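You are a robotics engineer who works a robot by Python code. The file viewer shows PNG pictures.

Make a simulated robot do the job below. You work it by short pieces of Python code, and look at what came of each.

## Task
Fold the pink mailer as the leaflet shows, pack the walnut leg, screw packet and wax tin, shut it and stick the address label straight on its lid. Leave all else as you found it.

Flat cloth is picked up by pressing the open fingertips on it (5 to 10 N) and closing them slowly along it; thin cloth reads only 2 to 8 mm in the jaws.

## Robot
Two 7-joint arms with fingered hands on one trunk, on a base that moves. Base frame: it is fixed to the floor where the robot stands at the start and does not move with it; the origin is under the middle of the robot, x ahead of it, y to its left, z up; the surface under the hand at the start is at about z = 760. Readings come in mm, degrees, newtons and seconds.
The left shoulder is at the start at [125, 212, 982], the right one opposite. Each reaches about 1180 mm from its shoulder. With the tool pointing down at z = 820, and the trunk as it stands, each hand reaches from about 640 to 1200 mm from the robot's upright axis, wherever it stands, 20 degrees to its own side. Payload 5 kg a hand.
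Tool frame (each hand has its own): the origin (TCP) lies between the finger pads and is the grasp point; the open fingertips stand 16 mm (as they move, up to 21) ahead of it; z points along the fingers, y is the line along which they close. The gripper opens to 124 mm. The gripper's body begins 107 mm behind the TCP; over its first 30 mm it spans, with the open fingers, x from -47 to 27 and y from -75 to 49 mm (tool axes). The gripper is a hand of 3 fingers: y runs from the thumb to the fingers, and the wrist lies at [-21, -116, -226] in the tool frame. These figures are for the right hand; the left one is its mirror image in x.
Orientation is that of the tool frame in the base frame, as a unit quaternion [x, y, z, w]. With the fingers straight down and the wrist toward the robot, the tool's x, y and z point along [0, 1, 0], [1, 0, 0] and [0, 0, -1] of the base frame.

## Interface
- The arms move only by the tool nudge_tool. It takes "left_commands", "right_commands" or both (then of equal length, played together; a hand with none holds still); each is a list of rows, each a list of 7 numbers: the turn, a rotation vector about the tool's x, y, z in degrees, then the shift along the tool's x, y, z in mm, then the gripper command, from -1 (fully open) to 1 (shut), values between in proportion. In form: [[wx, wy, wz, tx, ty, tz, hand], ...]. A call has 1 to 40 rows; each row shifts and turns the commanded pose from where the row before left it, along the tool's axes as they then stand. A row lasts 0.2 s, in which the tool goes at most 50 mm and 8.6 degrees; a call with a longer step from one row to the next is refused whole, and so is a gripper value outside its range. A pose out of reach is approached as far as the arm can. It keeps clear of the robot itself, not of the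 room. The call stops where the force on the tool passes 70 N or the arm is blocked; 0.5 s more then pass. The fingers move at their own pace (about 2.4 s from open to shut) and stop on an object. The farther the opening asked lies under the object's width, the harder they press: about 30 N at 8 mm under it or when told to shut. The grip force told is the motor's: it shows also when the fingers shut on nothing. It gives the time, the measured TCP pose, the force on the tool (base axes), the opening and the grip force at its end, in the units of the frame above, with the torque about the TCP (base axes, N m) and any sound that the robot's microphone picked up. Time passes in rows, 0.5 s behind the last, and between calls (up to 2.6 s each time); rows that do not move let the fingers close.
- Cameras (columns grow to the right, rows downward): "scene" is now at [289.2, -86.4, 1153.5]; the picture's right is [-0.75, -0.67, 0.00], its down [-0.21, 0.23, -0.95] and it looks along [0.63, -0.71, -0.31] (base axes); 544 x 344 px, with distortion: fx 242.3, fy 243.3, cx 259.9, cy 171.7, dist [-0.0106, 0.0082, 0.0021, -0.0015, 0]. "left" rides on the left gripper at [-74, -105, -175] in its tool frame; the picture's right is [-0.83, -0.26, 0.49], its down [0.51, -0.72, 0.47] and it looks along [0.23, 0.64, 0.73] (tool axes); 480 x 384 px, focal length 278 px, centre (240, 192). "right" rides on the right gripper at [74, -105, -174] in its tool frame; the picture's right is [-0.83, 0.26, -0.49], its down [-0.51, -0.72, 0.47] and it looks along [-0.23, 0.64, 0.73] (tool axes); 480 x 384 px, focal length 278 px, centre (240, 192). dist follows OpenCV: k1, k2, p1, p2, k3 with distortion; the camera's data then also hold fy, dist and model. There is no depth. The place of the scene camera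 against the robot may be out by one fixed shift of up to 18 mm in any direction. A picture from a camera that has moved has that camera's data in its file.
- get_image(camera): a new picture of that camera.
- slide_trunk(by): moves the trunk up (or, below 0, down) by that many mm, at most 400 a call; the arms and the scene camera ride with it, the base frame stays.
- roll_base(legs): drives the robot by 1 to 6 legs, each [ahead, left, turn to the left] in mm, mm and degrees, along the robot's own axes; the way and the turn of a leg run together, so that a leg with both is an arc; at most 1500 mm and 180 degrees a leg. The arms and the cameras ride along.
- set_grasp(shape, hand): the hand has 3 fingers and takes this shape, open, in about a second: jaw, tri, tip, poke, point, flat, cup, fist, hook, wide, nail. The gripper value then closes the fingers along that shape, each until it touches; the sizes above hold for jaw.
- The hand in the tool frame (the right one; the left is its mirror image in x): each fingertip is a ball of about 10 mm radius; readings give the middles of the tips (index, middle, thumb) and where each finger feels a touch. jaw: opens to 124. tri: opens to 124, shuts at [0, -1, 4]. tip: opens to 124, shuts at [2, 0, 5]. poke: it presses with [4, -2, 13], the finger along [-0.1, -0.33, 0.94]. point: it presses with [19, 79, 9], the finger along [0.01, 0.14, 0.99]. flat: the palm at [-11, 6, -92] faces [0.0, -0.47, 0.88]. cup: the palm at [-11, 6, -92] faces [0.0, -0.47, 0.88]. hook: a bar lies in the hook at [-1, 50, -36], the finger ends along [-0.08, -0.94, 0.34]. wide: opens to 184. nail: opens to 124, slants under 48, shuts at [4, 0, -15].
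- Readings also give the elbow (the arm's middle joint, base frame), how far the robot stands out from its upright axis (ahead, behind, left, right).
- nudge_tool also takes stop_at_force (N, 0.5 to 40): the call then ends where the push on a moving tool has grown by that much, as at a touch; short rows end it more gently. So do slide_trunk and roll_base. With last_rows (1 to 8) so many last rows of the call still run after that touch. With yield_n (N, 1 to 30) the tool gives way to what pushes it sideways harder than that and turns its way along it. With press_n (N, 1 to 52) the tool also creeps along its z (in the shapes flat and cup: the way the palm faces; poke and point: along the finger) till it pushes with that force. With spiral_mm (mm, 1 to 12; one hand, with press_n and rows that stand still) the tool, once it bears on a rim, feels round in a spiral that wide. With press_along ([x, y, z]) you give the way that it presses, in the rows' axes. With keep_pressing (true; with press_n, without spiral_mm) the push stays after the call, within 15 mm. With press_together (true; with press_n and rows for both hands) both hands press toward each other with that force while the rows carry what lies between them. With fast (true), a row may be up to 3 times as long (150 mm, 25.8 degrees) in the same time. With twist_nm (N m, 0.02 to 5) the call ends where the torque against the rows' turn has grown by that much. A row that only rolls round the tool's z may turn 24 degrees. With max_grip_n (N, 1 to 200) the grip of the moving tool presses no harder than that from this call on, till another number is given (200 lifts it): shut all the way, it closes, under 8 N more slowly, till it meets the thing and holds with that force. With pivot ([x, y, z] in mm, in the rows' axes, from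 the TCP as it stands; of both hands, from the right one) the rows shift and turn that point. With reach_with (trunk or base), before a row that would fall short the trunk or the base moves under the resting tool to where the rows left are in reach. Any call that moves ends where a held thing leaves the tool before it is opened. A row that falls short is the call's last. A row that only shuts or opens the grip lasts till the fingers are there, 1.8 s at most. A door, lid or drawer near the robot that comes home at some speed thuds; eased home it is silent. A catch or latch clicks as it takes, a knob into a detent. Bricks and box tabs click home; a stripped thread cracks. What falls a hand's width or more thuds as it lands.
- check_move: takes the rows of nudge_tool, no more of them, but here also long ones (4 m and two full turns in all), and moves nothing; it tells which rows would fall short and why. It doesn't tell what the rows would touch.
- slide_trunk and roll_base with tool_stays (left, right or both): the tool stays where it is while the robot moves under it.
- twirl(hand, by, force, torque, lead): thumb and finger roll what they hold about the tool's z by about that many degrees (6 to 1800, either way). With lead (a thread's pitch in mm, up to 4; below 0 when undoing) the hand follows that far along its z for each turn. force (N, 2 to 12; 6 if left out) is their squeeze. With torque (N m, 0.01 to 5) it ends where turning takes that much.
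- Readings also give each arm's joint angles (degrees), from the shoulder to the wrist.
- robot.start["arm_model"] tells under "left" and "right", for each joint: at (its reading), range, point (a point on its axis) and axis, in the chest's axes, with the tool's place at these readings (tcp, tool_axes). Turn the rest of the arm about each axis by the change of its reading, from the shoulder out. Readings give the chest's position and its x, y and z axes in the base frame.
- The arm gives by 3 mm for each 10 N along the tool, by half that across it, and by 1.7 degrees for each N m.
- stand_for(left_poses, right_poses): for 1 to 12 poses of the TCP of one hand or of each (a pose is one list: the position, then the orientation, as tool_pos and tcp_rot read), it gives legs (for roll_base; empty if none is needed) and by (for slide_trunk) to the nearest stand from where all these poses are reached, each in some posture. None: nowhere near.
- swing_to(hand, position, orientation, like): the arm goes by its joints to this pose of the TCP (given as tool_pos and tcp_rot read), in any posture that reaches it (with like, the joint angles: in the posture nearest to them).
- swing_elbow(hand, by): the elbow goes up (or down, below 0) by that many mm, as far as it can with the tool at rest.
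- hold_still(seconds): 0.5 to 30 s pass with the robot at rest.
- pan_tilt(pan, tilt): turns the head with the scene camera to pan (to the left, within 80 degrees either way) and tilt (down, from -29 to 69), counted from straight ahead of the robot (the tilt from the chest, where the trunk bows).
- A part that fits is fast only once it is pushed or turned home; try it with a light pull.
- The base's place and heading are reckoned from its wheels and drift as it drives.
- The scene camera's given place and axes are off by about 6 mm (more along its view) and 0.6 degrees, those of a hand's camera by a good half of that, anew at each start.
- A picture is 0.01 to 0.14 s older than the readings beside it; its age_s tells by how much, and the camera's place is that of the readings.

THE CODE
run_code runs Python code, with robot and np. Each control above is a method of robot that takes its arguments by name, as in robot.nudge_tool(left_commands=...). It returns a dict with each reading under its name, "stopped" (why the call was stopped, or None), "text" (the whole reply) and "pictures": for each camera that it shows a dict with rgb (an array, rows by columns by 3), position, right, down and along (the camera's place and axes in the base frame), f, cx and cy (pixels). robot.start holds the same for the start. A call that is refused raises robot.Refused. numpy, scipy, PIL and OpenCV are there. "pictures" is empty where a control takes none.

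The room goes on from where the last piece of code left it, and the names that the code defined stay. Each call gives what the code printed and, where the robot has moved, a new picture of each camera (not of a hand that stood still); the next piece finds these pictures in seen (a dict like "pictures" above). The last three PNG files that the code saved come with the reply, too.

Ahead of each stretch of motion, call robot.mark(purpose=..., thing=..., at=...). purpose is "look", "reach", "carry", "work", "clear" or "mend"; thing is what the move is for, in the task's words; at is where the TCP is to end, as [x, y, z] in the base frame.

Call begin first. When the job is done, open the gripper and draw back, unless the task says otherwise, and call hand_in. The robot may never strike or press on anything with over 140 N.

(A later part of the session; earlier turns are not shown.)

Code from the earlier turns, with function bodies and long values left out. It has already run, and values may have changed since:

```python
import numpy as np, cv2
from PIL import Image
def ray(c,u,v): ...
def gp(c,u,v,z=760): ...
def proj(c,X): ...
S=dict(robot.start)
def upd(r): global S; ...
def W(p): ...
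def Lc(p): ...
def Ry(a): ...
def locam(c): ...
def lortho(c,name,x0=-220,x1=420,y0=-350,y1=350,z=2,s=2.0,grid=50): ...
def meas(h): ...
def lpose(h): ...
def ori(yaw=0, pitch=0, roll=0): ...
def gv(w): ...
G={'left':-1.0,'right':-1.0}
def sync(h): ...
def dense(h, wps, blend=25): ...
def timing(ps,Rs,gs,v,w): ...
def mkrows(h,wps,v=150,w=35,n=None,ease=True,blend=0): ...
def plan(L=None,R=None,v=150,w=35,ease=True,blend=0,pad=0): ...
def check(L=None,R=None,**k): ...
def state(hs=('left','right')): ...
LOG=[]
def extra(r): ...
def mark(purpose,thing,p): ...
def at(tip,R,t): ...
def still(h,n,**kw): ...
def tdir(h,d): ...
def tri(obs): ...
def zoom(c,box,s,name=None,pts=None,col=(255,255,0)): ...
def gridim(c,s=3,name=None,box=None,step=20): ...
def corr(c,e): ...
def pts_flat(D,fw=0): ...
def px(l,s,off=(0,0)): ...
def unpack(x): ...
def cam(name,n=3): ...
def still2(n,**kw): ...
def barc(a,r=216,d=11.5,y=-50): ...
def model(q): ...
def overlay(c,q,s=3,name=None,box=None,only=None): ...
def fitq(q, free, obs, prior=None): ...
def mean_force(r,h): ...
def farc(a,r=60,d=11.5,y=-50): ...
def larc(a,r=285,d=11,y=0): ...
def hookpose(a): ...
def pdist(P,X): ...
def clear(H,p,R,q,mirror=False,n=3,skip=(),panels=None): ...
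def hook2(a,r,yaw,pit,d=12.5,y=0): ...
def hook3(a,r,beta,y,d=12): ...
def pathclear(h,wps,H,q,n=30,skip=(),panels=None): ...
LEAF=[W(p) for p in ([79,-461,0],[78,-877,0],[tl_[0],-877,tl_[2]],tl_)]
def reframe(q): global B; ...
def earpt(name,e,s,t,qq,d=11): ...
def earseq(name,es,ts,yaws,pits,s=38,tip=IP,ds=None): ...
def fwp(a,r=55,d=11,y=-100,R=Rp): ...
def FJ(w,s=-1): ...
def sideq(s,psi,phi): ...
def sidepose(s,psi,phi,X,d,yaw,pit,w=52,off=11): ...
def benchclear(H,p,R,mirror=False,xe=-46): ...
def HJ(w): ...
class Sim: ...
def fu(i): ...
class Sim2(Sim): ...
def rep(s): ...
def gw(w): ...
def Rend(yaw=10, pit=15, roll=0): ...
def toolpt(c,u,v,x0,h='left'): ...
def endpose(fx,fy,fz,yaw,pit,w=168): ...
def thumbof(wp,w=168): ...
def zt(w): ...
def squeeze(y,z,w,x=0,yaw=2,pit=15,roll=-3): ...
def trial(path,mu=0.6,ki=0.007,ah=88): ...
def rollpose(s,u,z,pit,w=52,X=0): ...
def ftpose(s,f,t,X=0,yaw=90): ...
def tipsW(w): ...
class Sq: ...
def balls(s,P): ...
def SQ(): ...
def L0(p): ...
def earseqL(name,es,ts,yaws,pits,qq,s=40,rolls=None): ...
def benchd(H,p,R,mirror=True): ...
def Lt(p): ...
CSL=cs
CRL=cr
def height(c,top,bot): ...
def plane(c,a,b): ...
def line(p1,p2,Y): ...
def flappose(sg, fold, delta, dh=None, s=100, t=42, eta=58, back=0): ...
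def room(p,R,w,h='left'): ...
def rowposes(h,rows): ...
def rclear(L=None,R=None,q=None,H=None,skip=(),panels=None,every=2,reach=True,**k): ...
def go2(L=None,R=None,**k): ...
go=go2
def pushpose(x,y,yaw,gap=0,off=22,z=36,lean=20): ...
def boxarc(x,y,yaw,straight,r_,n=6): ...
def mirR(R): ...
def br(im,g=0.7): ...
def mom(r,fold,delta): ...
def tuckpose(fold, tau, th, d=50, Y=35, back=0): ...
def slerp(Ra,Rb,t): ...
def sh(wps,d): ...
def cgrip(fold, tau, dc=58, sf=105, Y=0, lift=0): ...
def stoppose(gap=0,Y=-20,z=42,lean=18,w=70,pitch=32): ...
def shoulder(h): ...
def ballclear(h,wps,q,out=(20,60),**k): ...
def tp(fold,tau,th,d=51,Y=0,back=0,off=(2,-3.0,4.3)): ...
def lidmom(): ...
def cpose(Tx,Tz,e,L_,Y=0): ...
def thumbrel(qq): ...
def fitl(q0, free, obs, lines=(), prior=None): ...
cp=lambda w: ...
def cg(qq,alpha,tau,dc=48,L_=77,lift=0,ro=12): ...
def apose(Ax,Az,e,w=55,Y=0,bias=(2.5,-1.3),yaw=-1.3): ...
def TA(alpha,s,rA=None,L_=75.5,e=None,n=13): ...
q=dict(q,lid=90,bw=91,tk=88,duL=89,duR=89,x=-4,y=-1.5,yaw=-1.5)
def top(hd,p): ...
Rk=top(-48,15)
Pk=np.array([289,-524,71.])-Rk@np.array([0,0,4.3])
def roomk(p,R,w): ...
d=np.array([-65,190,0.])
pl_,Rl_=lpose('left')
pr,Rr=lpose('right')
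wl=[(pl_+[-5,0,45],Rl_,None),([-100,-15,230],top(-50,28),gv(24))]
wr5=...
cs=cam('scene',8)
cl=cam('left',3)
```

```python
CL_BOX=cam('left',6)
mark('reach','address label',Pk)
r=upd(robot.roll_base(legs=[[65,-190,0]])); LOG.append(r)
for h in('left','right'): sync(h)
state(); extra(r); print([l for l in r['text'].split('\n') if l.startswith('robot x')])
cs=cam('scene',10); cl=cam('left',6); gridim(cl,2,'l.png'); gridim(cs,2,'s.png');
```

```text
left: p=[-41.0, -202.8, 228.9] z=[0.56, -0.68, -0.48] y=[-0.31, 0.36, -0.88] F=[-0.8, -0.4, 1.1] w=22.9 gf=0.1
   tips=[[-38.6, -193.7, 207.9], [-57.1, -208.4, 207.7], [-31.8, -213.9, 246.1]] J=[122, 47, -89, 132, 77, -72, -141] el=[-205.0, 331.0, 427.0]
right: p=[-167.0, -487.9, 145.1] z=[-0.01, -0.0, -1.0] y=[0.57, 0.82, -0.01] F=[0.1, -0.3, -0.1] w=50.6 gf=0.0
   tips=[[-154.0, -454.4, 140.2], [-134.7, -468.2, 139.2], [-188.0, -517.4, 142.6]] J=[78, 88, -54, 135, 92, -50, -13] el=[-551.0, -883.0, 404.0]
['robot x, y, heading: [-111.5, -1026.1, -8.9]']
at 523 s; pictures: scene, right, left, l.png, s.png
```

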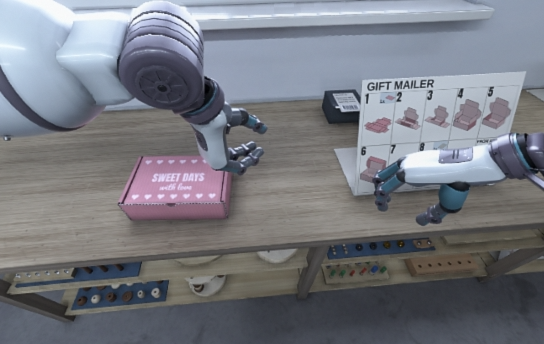

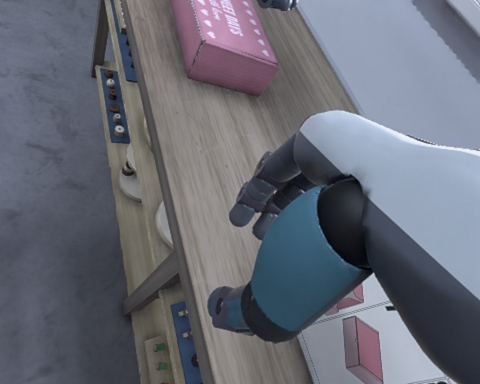

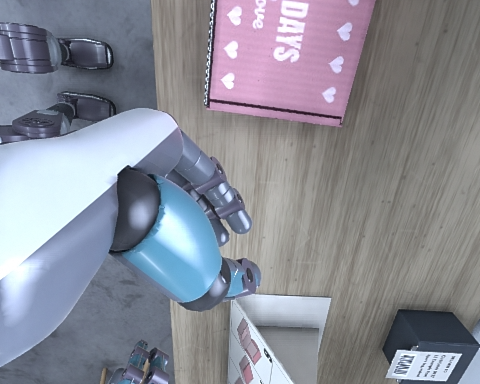

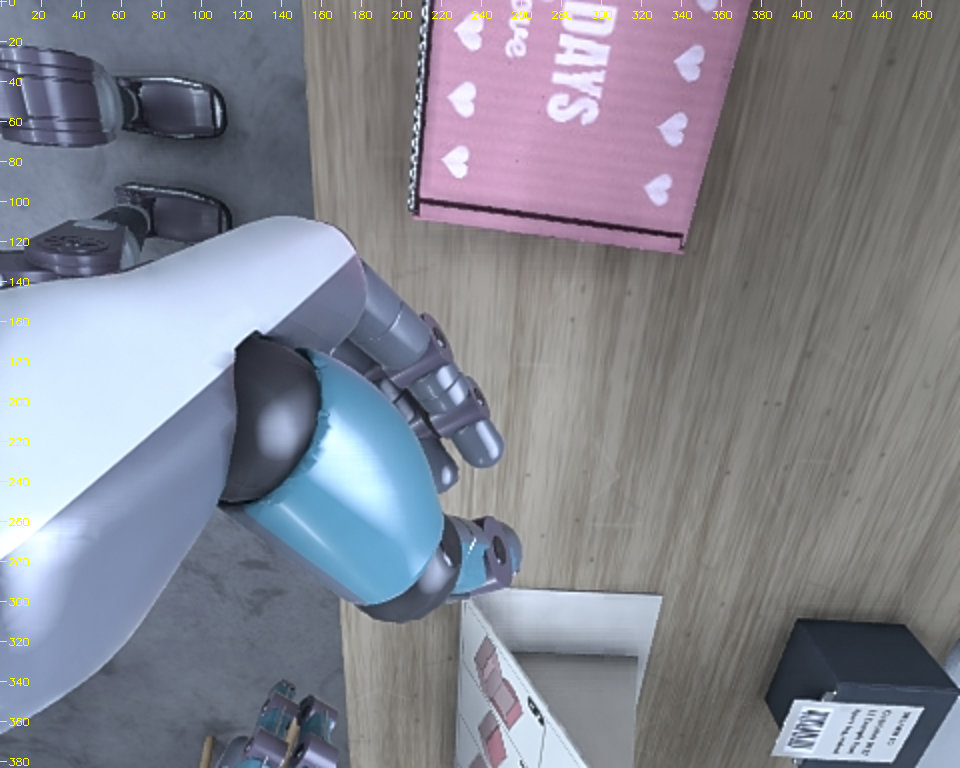

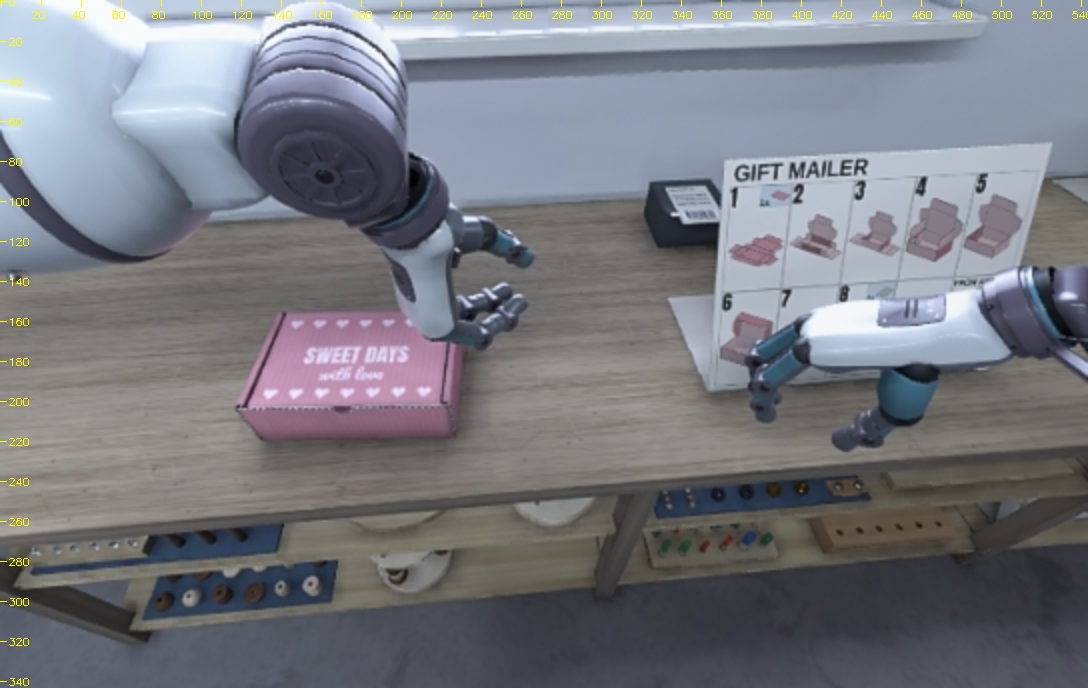

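```python
CL1=cl; CS1=cs
Image.fromarray(br(gridim(cl,10,None,(375,300,480,384),step=10),0.7)).save('l.png')
Image.fromarray(br(gridim(cs,14,None,(312,72,382,132),step=5),0.8)).save('s.png')
Image.fromarray(br(gridim(cl,7,None,(215,280,345,384),step=10),0.9)).save('z.png')
```

```text
at 523 s; pictures: l.png, s.png, z.png
```

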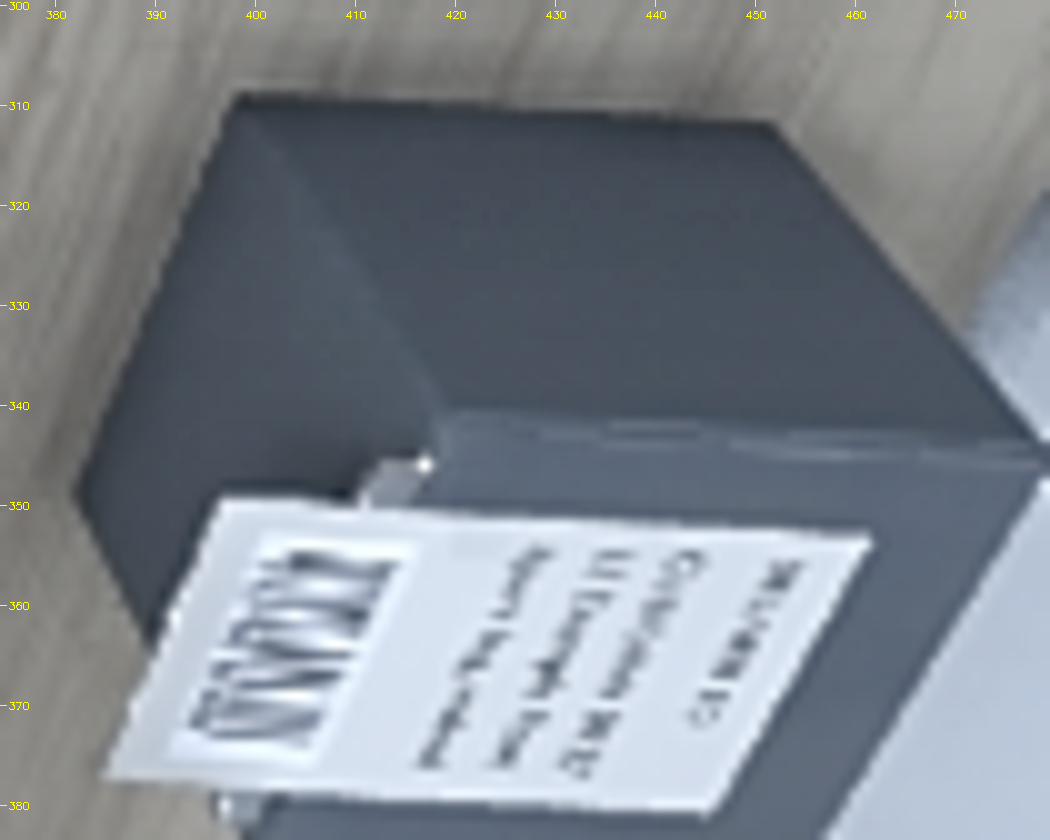

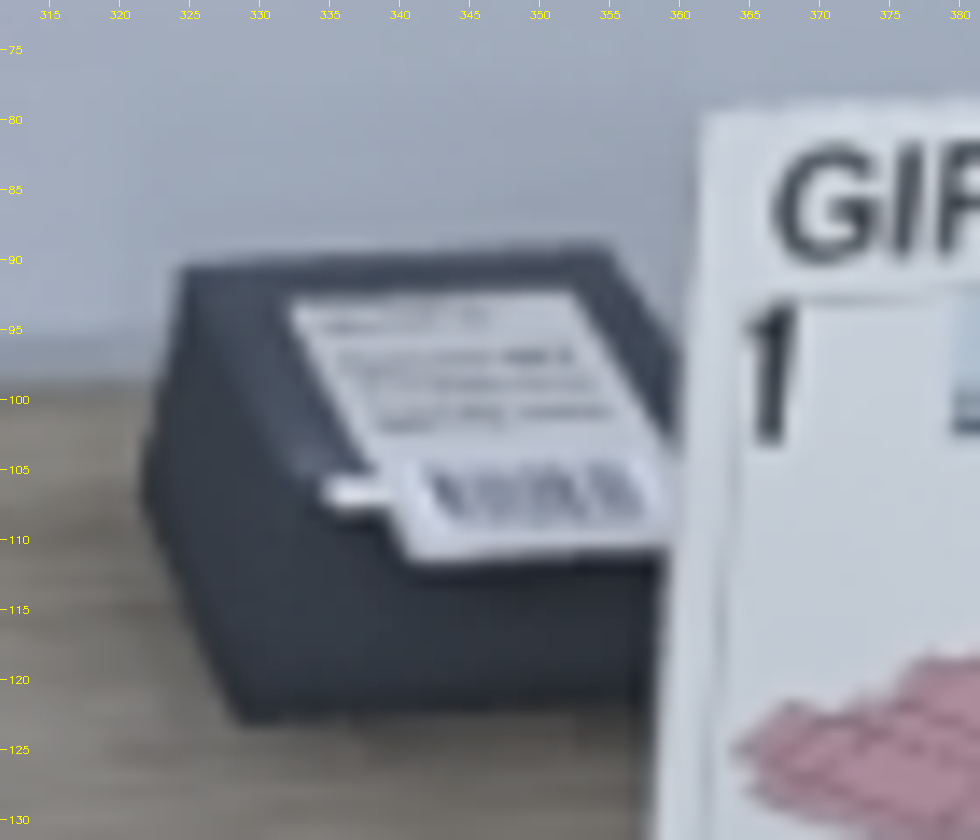

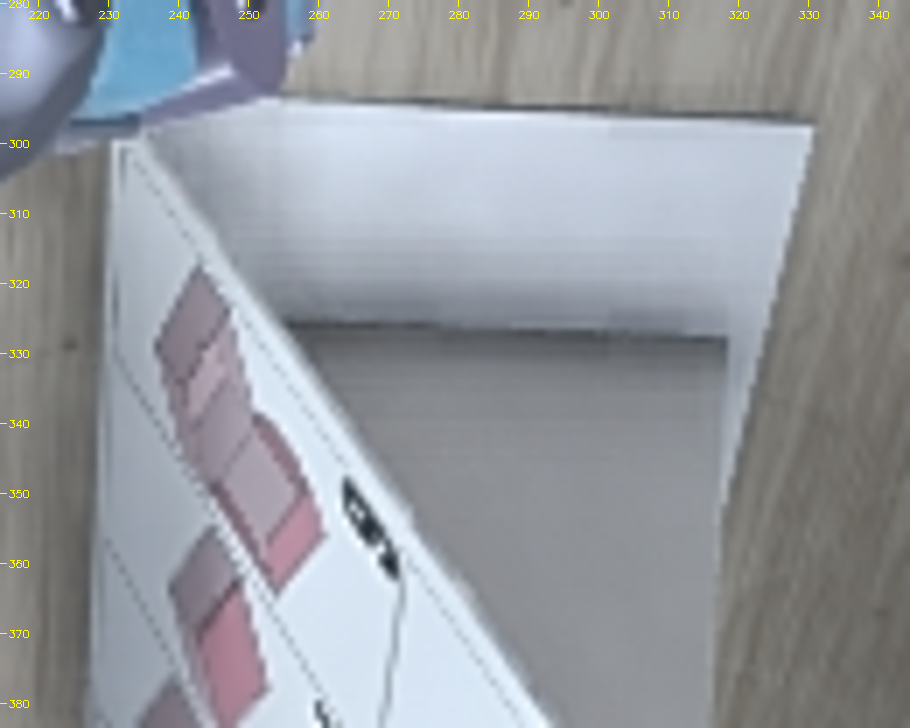

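```python
for nm,a,b in [('near-left',(396.6,349.2),(340.6,111.8)),('far-left',(462,353.3),(332,92.7)),('far-right',(445.3,381),(352.3,92.1)),('plate',(412.5,345.3),(334.5,107.5)),('foot',(398,308.7),(328.3,123.3)),('leaf base',(330.7,297.4),(334,148.5))]:
    X,res=tri([(CL1,*a),(CS1,*b)]); print(nm,Lc(X).round(1),res)
for h in (71,):
    print([Lc(gp(CL1,*p,760.3+h)).round(1).tolist() for p in [(396.6,349.2),(384.5,377.2),(445.3,381),(462,353.3),(412.5,345.3),(417.5,345.5)]])
print('feet',[Lc(gp(CL1,*p,760.3)).round(1).tolist() for p in [(398,308.7),(451.5,311.7),(381.7,348.5)]])
# leaflet's top-left corner: on the plane through the left camera and the edge, along the scene ray
n=np.cross(ray(CL1,235,299),ray(CL1,294,384)); d_=ray(CS1,361.7,79.5); o=np.array(CS1['position']); t=((np.array(CL1['position'])-o)@n)/(d_@n); Ttop=o+t*d_; print('leaf top',Lc(Ttop).round(),'bottom',Lc(gp(CS1,353.5,194.5,760.3)).round(), [Lc(x).round() for x in LEAF])
```

```text
near-left [ 265.3 -494.9   79.2] [[-1.0, -1.4], [0.3, -0.7]]
far-left [ 382.8 -493.    80.4] [[-0.6, -0.6], [0.1, -0.3]]
far-right [ 384.5 -569.8   80.4] [[-0.6, -0.7], [0.1, -0.3]]
plate [ 285.8 -478.2   82.7] [[-1.0, -1.3], [0.3, -0.6]]
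foot [ 301.6 -476.7    4.1] [[-0.7, -0.9], [0.3, -0.5]]
leaf base [ 164.6 -464.     3.4] [[-0.2, -0.4], [0.1, -0.2]]
[[276.1, -508.5, 71.0], [279.4, -587.5, 71.0], [399.0, -585.9, 71.0], [396.8, -506.3, 71.0], [300.7, -495.6, 71.0], [309.7, -495.1, 71.0]]
feet [[307.3, -483.0, 0.0], [416.2, -479.4, 0.0], [311.4, -600.0, 0.0]]
leaf top [ 118. -459.  269.] bottom [ -23. -474.    0.] [array([ -27., -483.,    0.]), array([ -14., -899.,    0.]), array([ 152., -893.,  261.]), array([ 138., -478.,  261.])]
at 523 s; pictures: none, as the robot has not moved
```

```python
print(height(CL1,(419.5,340.7),(398,308.7)))
LEAF=[W([-25,-474,0]),LEAF[1],LEAF[2],W([126,-466,266])]
mark('reach','address label',Pk)
r=upd(robot.set_grasp(shape='tip',hand='left')); LOG.append(r); G['left']=-1; sync('left'); state(('left',)); print(S['left_fingertips'])
Rk=top(-56,14); Pk=np.array([286,-522,73.])-Rk@np.array([-2,0,5]); roomk(Pk,Rk,20)
pre=Pk-58*Rk[:,2]+[0,0,6]
wl=[([110,-335,190],top(-56,22),gv(50)),(pre+[-25,35,22],Rk,gv(26)),(pre,Rk,gv(24))]
rclear(L=wl,q=q,v=130,w=30,blend=0.25); ballclear('left',wl+[(Pk,Rk,None)],q,v=130,w=30); check(L=wl+[(Pk,Rk,None)])
```

```text
(np.float64(71.5), np.float64(0.7), array([ 307.3, -483. ,    0. ]))
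left: p=[-38.8, -204.2, 229.6] z=[0.56, -0.68, -0.48] y=[-0.31, 0.36, -0.88] F=[-0.7, 0.0, 0.1] w=111.8 gf=0.1
   tips=[[-57.6, -180.1, 166.5], [-77.7, -176.8, 258.8], [-15.8, -232.1, 290.6]] J=[122, 47, -89, 132, 77, -72, -141] el=[-203.0, 328.0, 431.0]
[[-1.3, 70.0, 3.2], [12.4, -3.8, -54.2], [0.5, -70.9, 2.9]]
palm [216.0, -431.0, 91.0] leaf 129 bench 61 | palm2 [203.0, -420.0, 147.0] leaf 88 bench 112 | wb [188.0, -408.0, 198.0] leaf 54 bench 158 | wr [157.0, -372.0, 241.0] leaf 36 bench 181 | cam [263.0, -359.0, 218.0] leaf 143 bench 193 | stalk [229.0, -379.0, 214.0] leaf 121 bench 202 | imcp [234.0, -434.0, 55.0] leaf 177 bench 40 | mmcp [213.0, -448.0, 55.0] leaf 157 bench 40 | it [289.0, -514.0, 54.0] leaf 225 bench 44 | i1 [277.0, -497.0, 36.0] leaf 224 bench 25 | i2 [260.0, -470.0, 29.0] leaf 212 bench 16 | mt [268.0, -528.0, 54.0] leaf 207 bench 44 | m1 [257.0, -511.0, 36.0] leaf 206 bench 25 | m2 [239.0, -484.0, 29.0] leaf 194 bench 16 | tt [287.0, -526.0, 93.0] leaf 201 bench 82 | tk [276.0, -510.0, 119.0] leaf 175 bench 105 | tm [261.0, -489.0, 133.0] leaf 155 bench 119 | tp1 [242.0, -469.0, 141.0] leaf 129 bench 121 | tp2 [228.0, -454.0, 149.0] leaf 112 bench 127 | 
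left 18 rows; min box (86, 'i1', 'soR') leaflet 71 bench 35
    86i2/stR 88i2/stR 92i2/stR 99i2/stR 108i2/soR 118i2/soR 130i2/stR 140imcp/soR 145imcp/soR 151imcp/soR 159imcp/soR 169palm/soR 178palm/soR 190palm/soR 205palm/soR 205wr/soR 210wr/soR 214wr/soR
every row is in reach
left fingertips at the last pose, as now bent (base frame): [[750.0, -1406.0, 784.0], [720.0, -1377.0, 871.0], [765.0, -1437.0, 924.0]]
left forearm box/leaflet/bench [ 57. 141. 116.] end [100. 141. 119.]
18 rows: left hand would fall short: row 18 (row 18: joint 7 at its end (1 is at the shoulder); short by 16.0 mm and 0.0 degrees; another posture of the arm reaches the last pose; with reach_with the robot looks for a place from which the rows are in reach)
left fingertips at the last pose, as now bent (base frame): [[775.0, -1456.0, 764.0], [745.0, -1427.0, 851.0], [790.0, -1487.0, 904.0]]
at 525 s; pictures: scene, left
```

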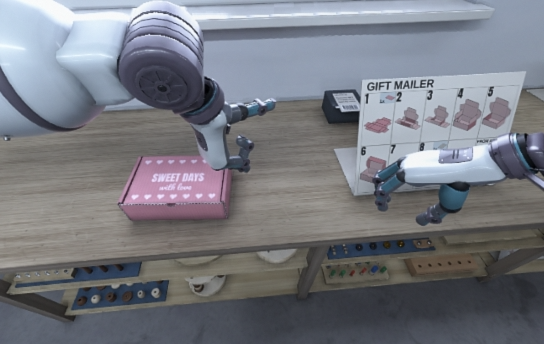

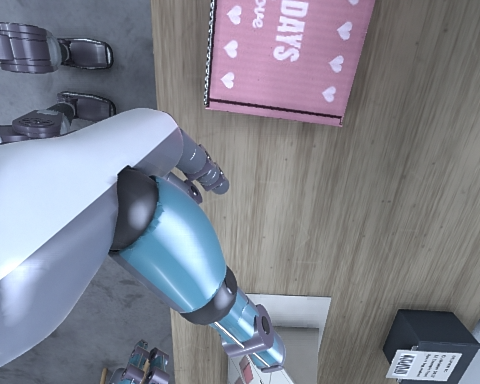

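```python
for hd,pt_ in [(-56,14),(-56,22),(-56,8),(-52,14),(-50,14),(-48,14),(-50,9),(-46,10),(-60,14),(-66,14)]:
    Rk=top(hd,pt_); Pk=np.array([286,-522,72.])-Rk@np.array([-2,0,5]); pre=Pk-58*Rk[:,2]+[0,0,6]
    wl=[([110,-335,190],top(hd,22),gv(50)),(pre+[-25,35,22],Rk,gv(26)),(pre,Rk,gv(24)),(Pk,Rk,None),(Pk+8*Rk[:,2],Rk,None)]
    rows=plan(L=wl,v=100,w=30)['left'][0]; t=robot.check_move(left_commands=rows)['text'].split('\n')[0]
    print(hd,pt_,len(rows),'leaf %.0f'%(pdist(np.array(LEAF),W(Pk+Rk@np.array([21,-116,-226])))-60),t[:140])
```

```text
-56 14 26 leaf 37 left hand would fall short: row 25, 26 (row 25: joint 7 at its end (1 is at the shoulder); short by 16.0 mm and 0.0 degrees; another posture
-56 22 26 leaf 20 left hand would fall short: row 23, 24, 25, 26 (row 23: joint 7 at its end (1 is at the shoulder); short by 9.0 mm and 0.0 degrees; another 
-56 8 26 leaf 51 left hand would fall short: row 26 (row 26: joint 7 at its end (1 is at the shoulder); short by 5.0 mm and 0.0 degrees; another posture of t
-52 14 26 leaf 26 every row is in reach
-50 14 26 leaf 20 every row is in reach
-48 14 26 leaf 15 every row is in reach
-50 9 26 leaf 32 every row is in reach
-46 10 26 leaf 18 every row is in reach
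-60 14 26 leaf 47 left hand would fall short: row 21, 22, 23, 24, 25, 26 (row 21: joint 7 at its end (1 is at the shoulder); short by 11.0 mm and 0.0 degrees;
-66 14 26 leaf 64 left hand would fall short: row 14, 15, 16, 17, 18, 19, 20, 21, 22, 23, 24, 25 (row 14: joint 7 at its end (1 is at the shoulder); short by
at 528 s; pictures: scene
```

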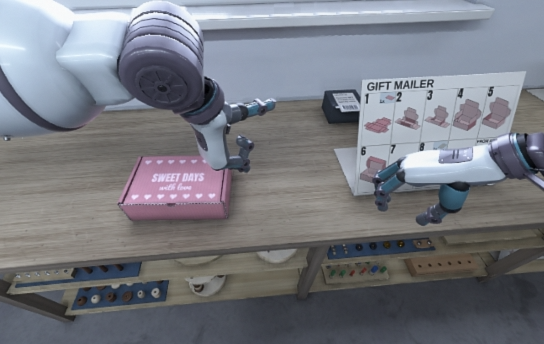

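```python
Rk=top(-52,9); Pk=np.array([286,-520,72.])-Rk@np.array([-2,0,5]); pre=Pk-50*Rk[:,2]+[0,0,2]
wl=[([110,-325,185],top(-52,18),gv(45)),(pre+[-22,40,22],Rk,gv(24)),(pre,Rk,gv(24))]
rclear(L=wl,q=q,v=120,w=30,blend=0.25,reach=False)
mark('reach','address label',Pk)
r=go(L=wl,v=120,w=30,blend=0.25,pad=2,max_grip_n=20); print(S['left_fingertips'])
cs=cam('scene',8); cl=cam('left',8); CL2=cl; CS2=cs; gridim(cl,2,'l.png'); gridim(cs,4,'s.png',box=(200,20,440,220));
```

```text
left 19 rows; min box (85, 'i2', 'soR') leaflet 68 bench 19
    85i2/soR 86i2/soR 89i2/stR 95i2/soR 102i2/stR 112i2/soR 122i2/soR 129imcp/soR 133imcp/soR 139imcp/soR 147imcp/soR 155palm/soR 165palm/soR 176palm/soR 184wr/soR 180wr/soR 183wr/soR 191wr/soR 196wr/soR
left err [ 0.4 -0.2 -0.5] ang 0.2
t 532.6 stopped None
left: p=[251.4, -478.6, 82.1] z=[0.61, -0.78, -0.16] y=[-0.1, 0.13, -0.99] F=[0.2, 0.4, 0.4] w=26.1 gf=0.1
   tips=[[253.4, -477.8, 59.5], [207.2, -443.2, 95.0], [255.2, -484.1, 104.7]] J=[106, 10, -90, 72, 63, -40, -160] el=[-108.0, 49.0, 296.0]
  >> left_mean force: [-0.22, -0.05, -0.26]
  >> right_mean force: [0.15, 0.04, 0.3]
  >> left joints allow a turn about the tool's z of: [160.0, -240.0]
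[[-2.0, 22.2, 4.2], [13.1, -4.0, -56.5], [0.3, -23.4, 3.0]]
at 533 s; pictures: scene, left, l.png, s.png
```

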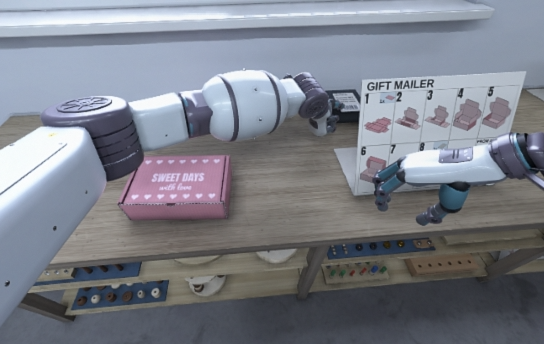

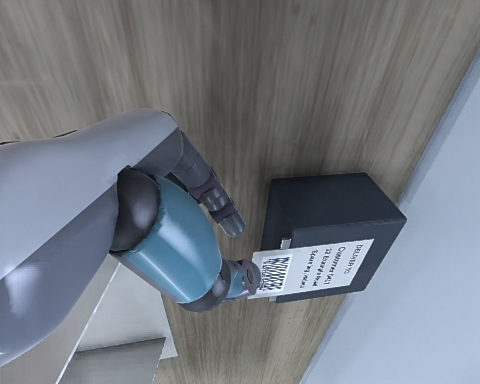

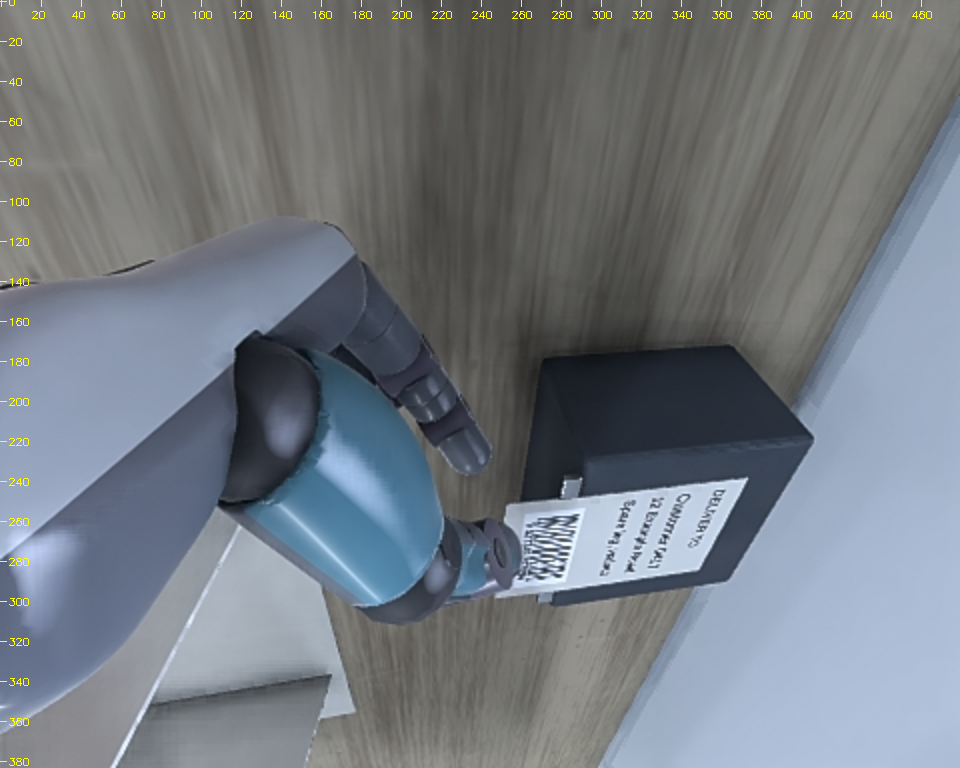

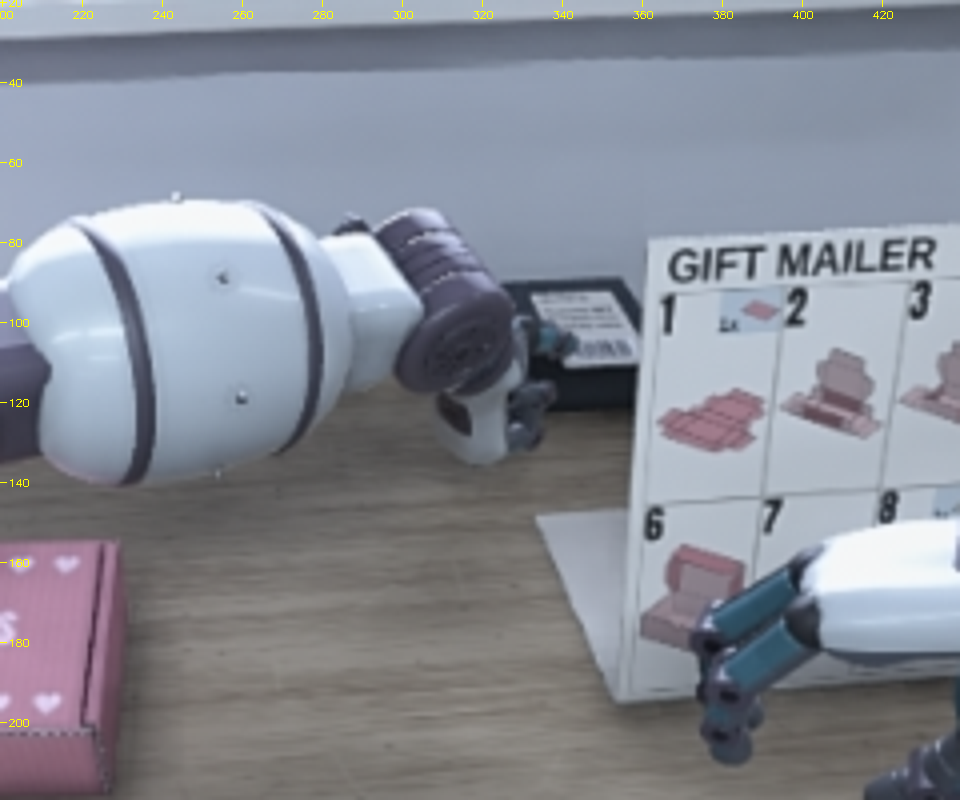

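```python
Image.fromarray(br(gridim(CL2,7,None,(235,160,415,310),step=10),0.7)).save('l.png')
```

```text
at 533 s; pictures: l.png
```

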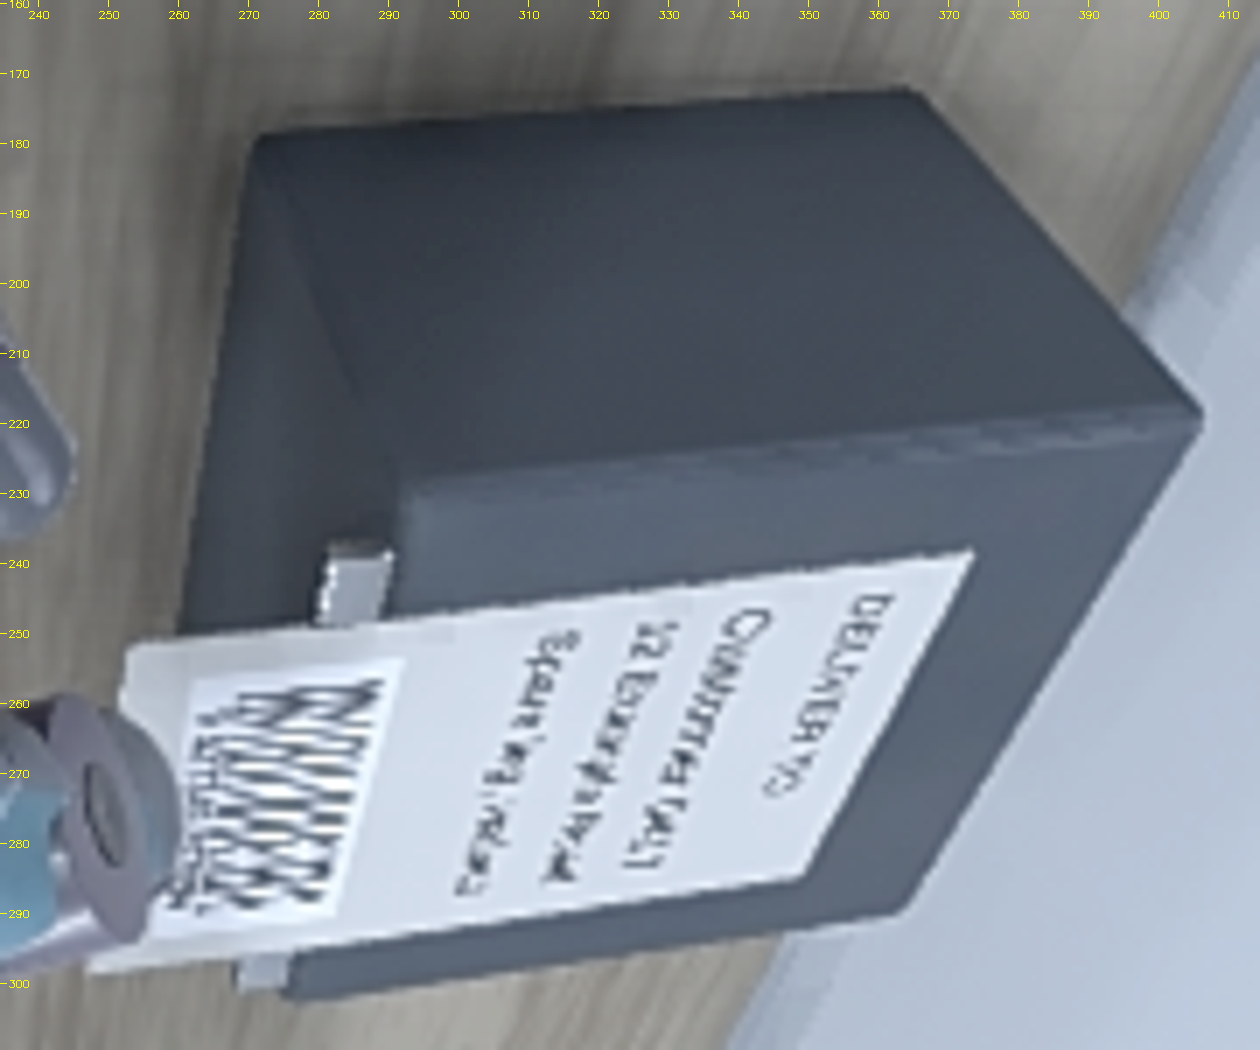

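```python
for nm,(u,v) in dict(NL=(252.5,251.5),NR=(246.5,298.5),FR=(349.5,284.7),FL=(373.7,238),p1=(281.5,238),p2=(290.5,237.5)).items():
    print(nm, np.round(Lc(gp(CL2,u,v,760.3+71.5)),1))
print(lpose('left'))
```

```text
NL [ 268.5 -504.1   71.5]
NR [ 271.6 -582.7   71.5]
FR [ 392.1 -580.6   71.5]
FL [ 387.6 -500.4   71.5]
p1 [ 292.4 -489.2   71.5]
p2 [ 300.8 -489.5   71.5]
(array([ 251.40991453, -478.61529177,   82.1       ]), array([[-0.78901944, -0.09556051,  0.60689086],
       [-0.61436315,  0.12674264, -0.77877739],
       [-0.00249859, -0.98732188, -0.15871127]]))
at 533 s; pictures: none, as the robot has not moved
```

```python
for n,c in dict(CL1=CL1,CL2=CL2,CS1=CS1,CS2=CS2).items():
    l=locam(c); print(n,np.round(l['position'],1),np.round(l['along'],2), c['rgb'].shape)
gridim(CL2,5,'a.png',box=(200,150,420,330),step=10)
gridim(CL1,2,'b.png',step=20)
gridim(CL2,2,'c.png',step=20)
```

```text
CL1 [-49.8 -77.2 411. ] [ 0.04 -0.41 -0.91] (384, 480, 3)
CL2 [ 211.4 -310.7  220.6] [ 0.2  -0.63 -0.75] (384, 480, 3)
CS1 [-419.1 -196.1  553.4] [ 0.67 -0.02 -0.75] (344, 544, 3)
CS2 [-418.8 -197.5  553.1] [ 0.67 -0.02 -0.75] (344, 544, 3)
at 533 s; pictures: a.png, b.png, c.png
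```

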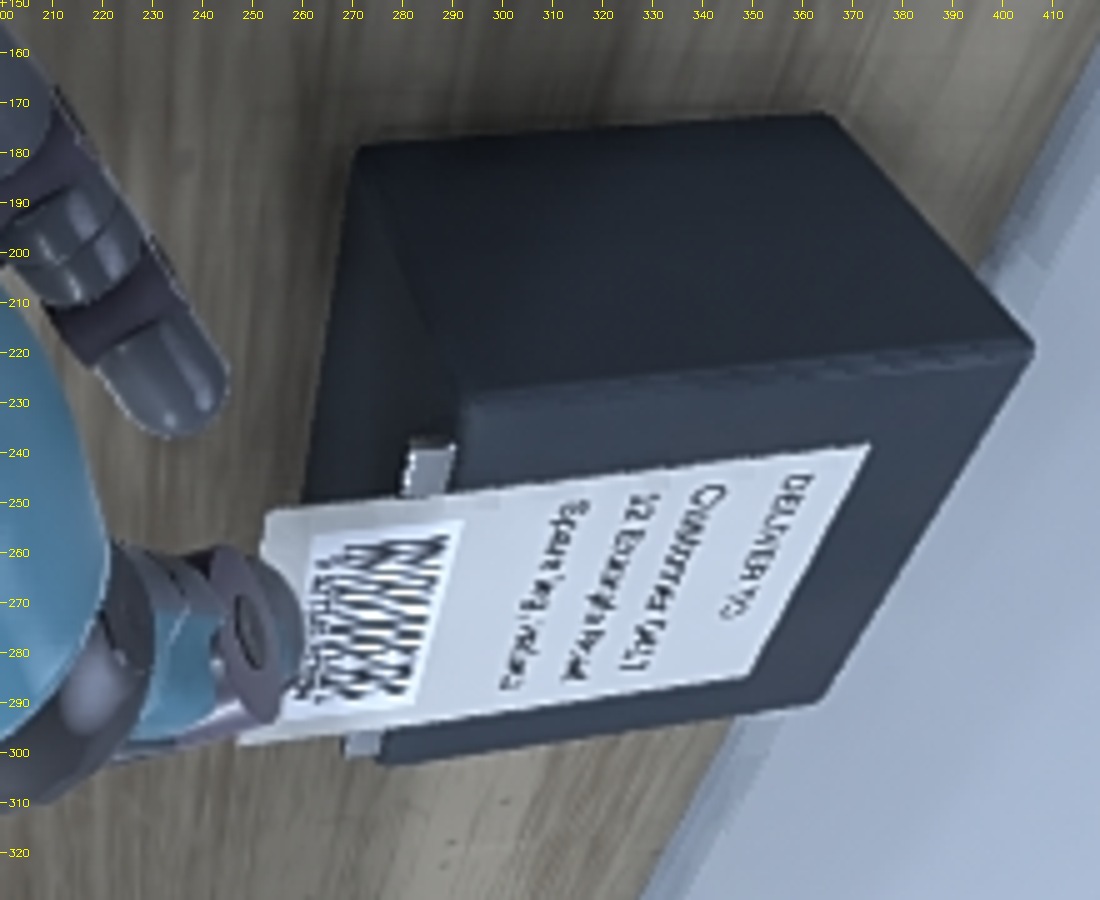

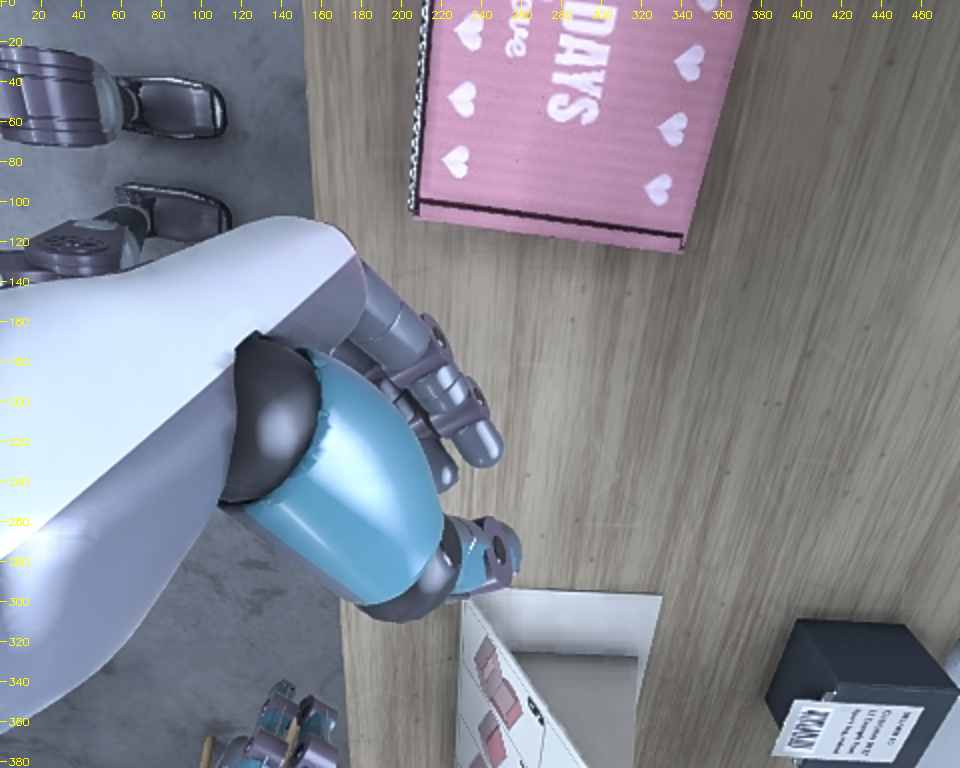

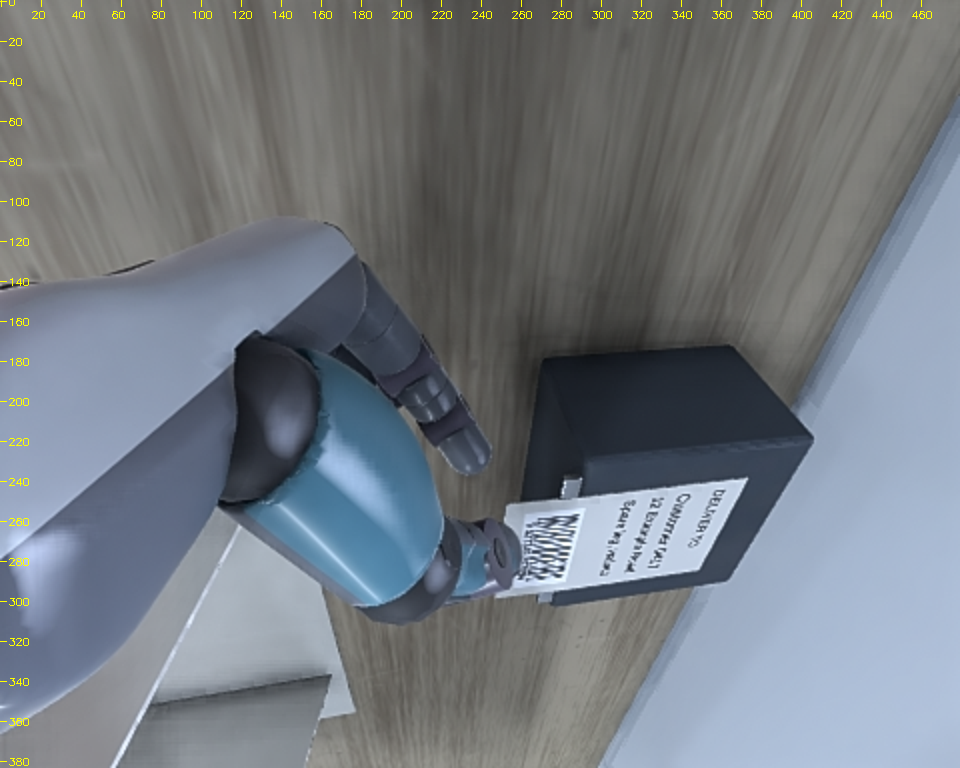

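```python
from scipy.optimize import least_squares
l2=locam(CL2); l1=locam(CL1)
f1=gp(l2,271,178.7,0); f2=gp(l2,364.7,172,0); print(f1,f2)
for f,(u,v) in ((f1,(291.5,228.5)),(f2,(406.5,218.5))):
    r=least_squares(lambda z: proj(l2,[f[0],f[1],z[0]])[0]-[u,v],[70]); print(r.x,r.fun)
for z in (66,68,70,72,74):
    P=[gp(l2,u,v,z) for u,v in ((252.5,251.5),(246.5,298.5),(349.5,284.7),(373.7,238))]
    print(z,np.round(P,1)[:,:2].tolist(),[round(float(np.linalg.norm(P[i]-P[(i+1)%4])),1) for i in range(4)])
gridim(CL1,8,'b.png',box=(370,300,480,384),step=10)
# fingertips as seen vs. readings
p,R=lpose('left')
for t in S['left_fingertips']: print(t,(p+R@np.array(t)).round(1),proj(l2,p+R@np.array(t)).round(1))
```

```text
[ 301.11863425 -478.98359851    0.        ] [ 4.08820418e+02 -4.74601441e+02  2.84217094e-14]
[70.03970861] [ 1.41293746 -0.62926047]
[73.10064581] [-0.04564185  0.04090867]
66 [[270.6, -511.3], [273.8, -592.7], [398.7, -590.6], [394.1, -507.4]] [81.5, 124.9, 83.4, 123.6]
68 [[269.8, -508.7], [273.0, -589.1], [396.3, -587.0], [391.7, -504.8]] [80.4, 123.3, 82.3, 122.0]
70 [[269.0, -506.1], [272.2, -585.4], [393.9, -583.4], [389.4, -502.3]] [79.4, 121.7, 81.2, 120.4]
72 [[268.3, -503.5], [271.4, -581.8], [391.5, -579.7], [387.0, -499.7]] [78.3, 120.1, 80.1, 118.8]
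74 [[267.5, -500.9], [270.6, -578.1], [389.0, -576.1], [384.6, -497.2]] [77.3, 118.5, 79.1, 117.2]
[-2.0, 22.2, 4.2] [ 253.4 -477.8   59.5] [[235.9 221.9]]
[13.1, -4.0, -56.5] [ 207.2 -443.2   95. ] [[178.4 228.1]]
[0.3, -23.4, 3.0] [ 255.2 -484.1  104.7] [[248.1 271.6]]
at 533 s; pictures: b.png
```

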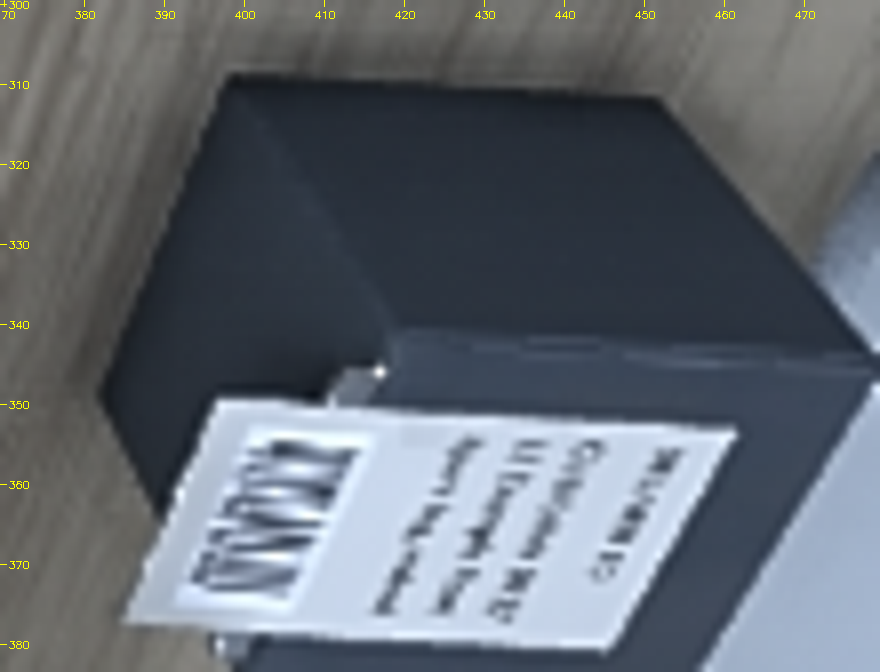

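```python
Rk=top(-52,9)
Pk=np.array([279.5,-517,71.2])-Rk@np.array([-2,0,5.])
print(Pk,G['left'])
mark('reach','address label',Pk)
r=go(L=[(Pk-Rk[:,2]*25+[0,0,0.5],Rk,G['left']),(Pk,Rk,G['left'])],v=50,blend=0.2,pad=1)
CL3=cam('left',2); gridim(CL3,5,'a.png',box=(180,170,420,350),step=10)
```

```text
[ 274.88357019 -514.33977778   71.98217233] 0.6129032258064516
left err [ 0.1  0.4 -0.4] ang 0.2
t 534.3 stopped None
left: p=[275.0, -513.9, 71.6] z=[0.61, -0.78, -0.16] y=[-0.1, 0.13, -0.99] F=[0.3, 0.1, 0.2] w=26.1 gf=0.0
   tips=[[277.0, -513.1, 49.0], [230.7, -478.5, 84.5], [278.8, -519.4, 94.2]] J=[106, 4, -90, 63, 66, -39, -165] el=[-106.0, 2.0, 292.0]
  >> left joints allow a turn about the tool's z of: [180.0, -10.0]
at 534 s; pictures: scene, left, a.png
```

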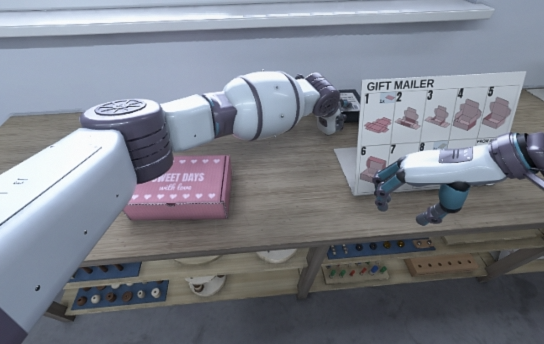

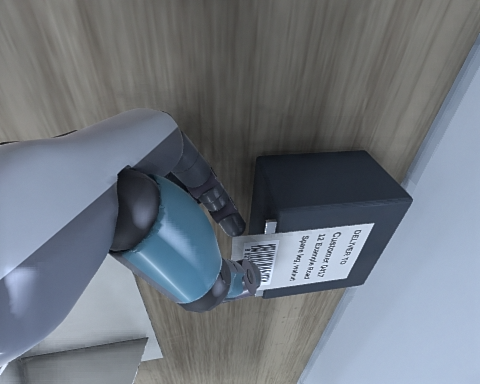

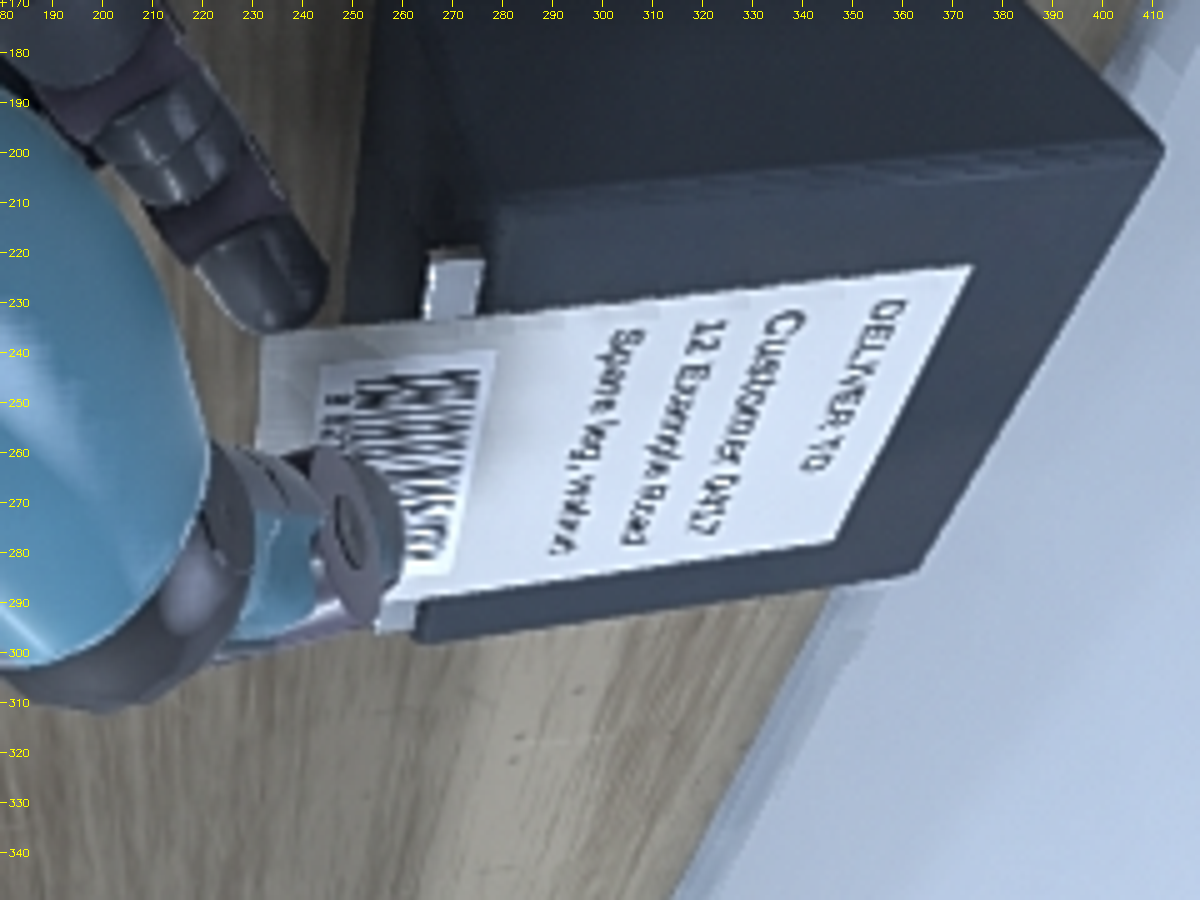

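```python
l3=locam(CL3)
for nm,a,b in (('NL',(252.5,251.5),(231.5,236.5)),('FL',(373.7,238),(374.3,222.3)),('FR',(349.5,284.7),(346.5,277.3)),('p1',(281.5,238),(265.3,219.5)),('top',(406.5,218.5),(412.5,199.5))):
    X,e=tri([(l2,*a),(l3,*b)]); print(nm,X.round(1),e, gp(l3,*b,71).round(1))
p,R=lpose('left'); pin=p+R@np.array([-2,0,5.]); print(pin,proj(l3,pin))
```

```text
NL [ 266.3 -497.5   76.9] [[-0.2, 0.3], [0.2, -0.3]] [ 267.6 -504.6   71. ]
FL [ 387.5 -500.6   71.2] [[-0.3, -0.0], [0.4, -0.0]] [ 387.4 -500.9   71. ]
FR [ 373.3 -553.3   86.7] [[-0.3, 0.1], [0.3, -0.2]] [ 390.9 -580.1   71. ]
p1 [ 288.6 -480.9   78.5] [[-0.1, 0.1], [0.1, -0.1]] [ 291.6 -488.8   71. ]
top [ 418.1 -482.4   65.9] [[-0.2, -0.1], [0.3, 0.0]] [ 411.2 -477.5   71. ]
[ 279.60063228 -516.56453686   70.8072494 ] [[245.38383345 245.31561239]]
at 534 s; pictures: none, as the robot has not moved
```

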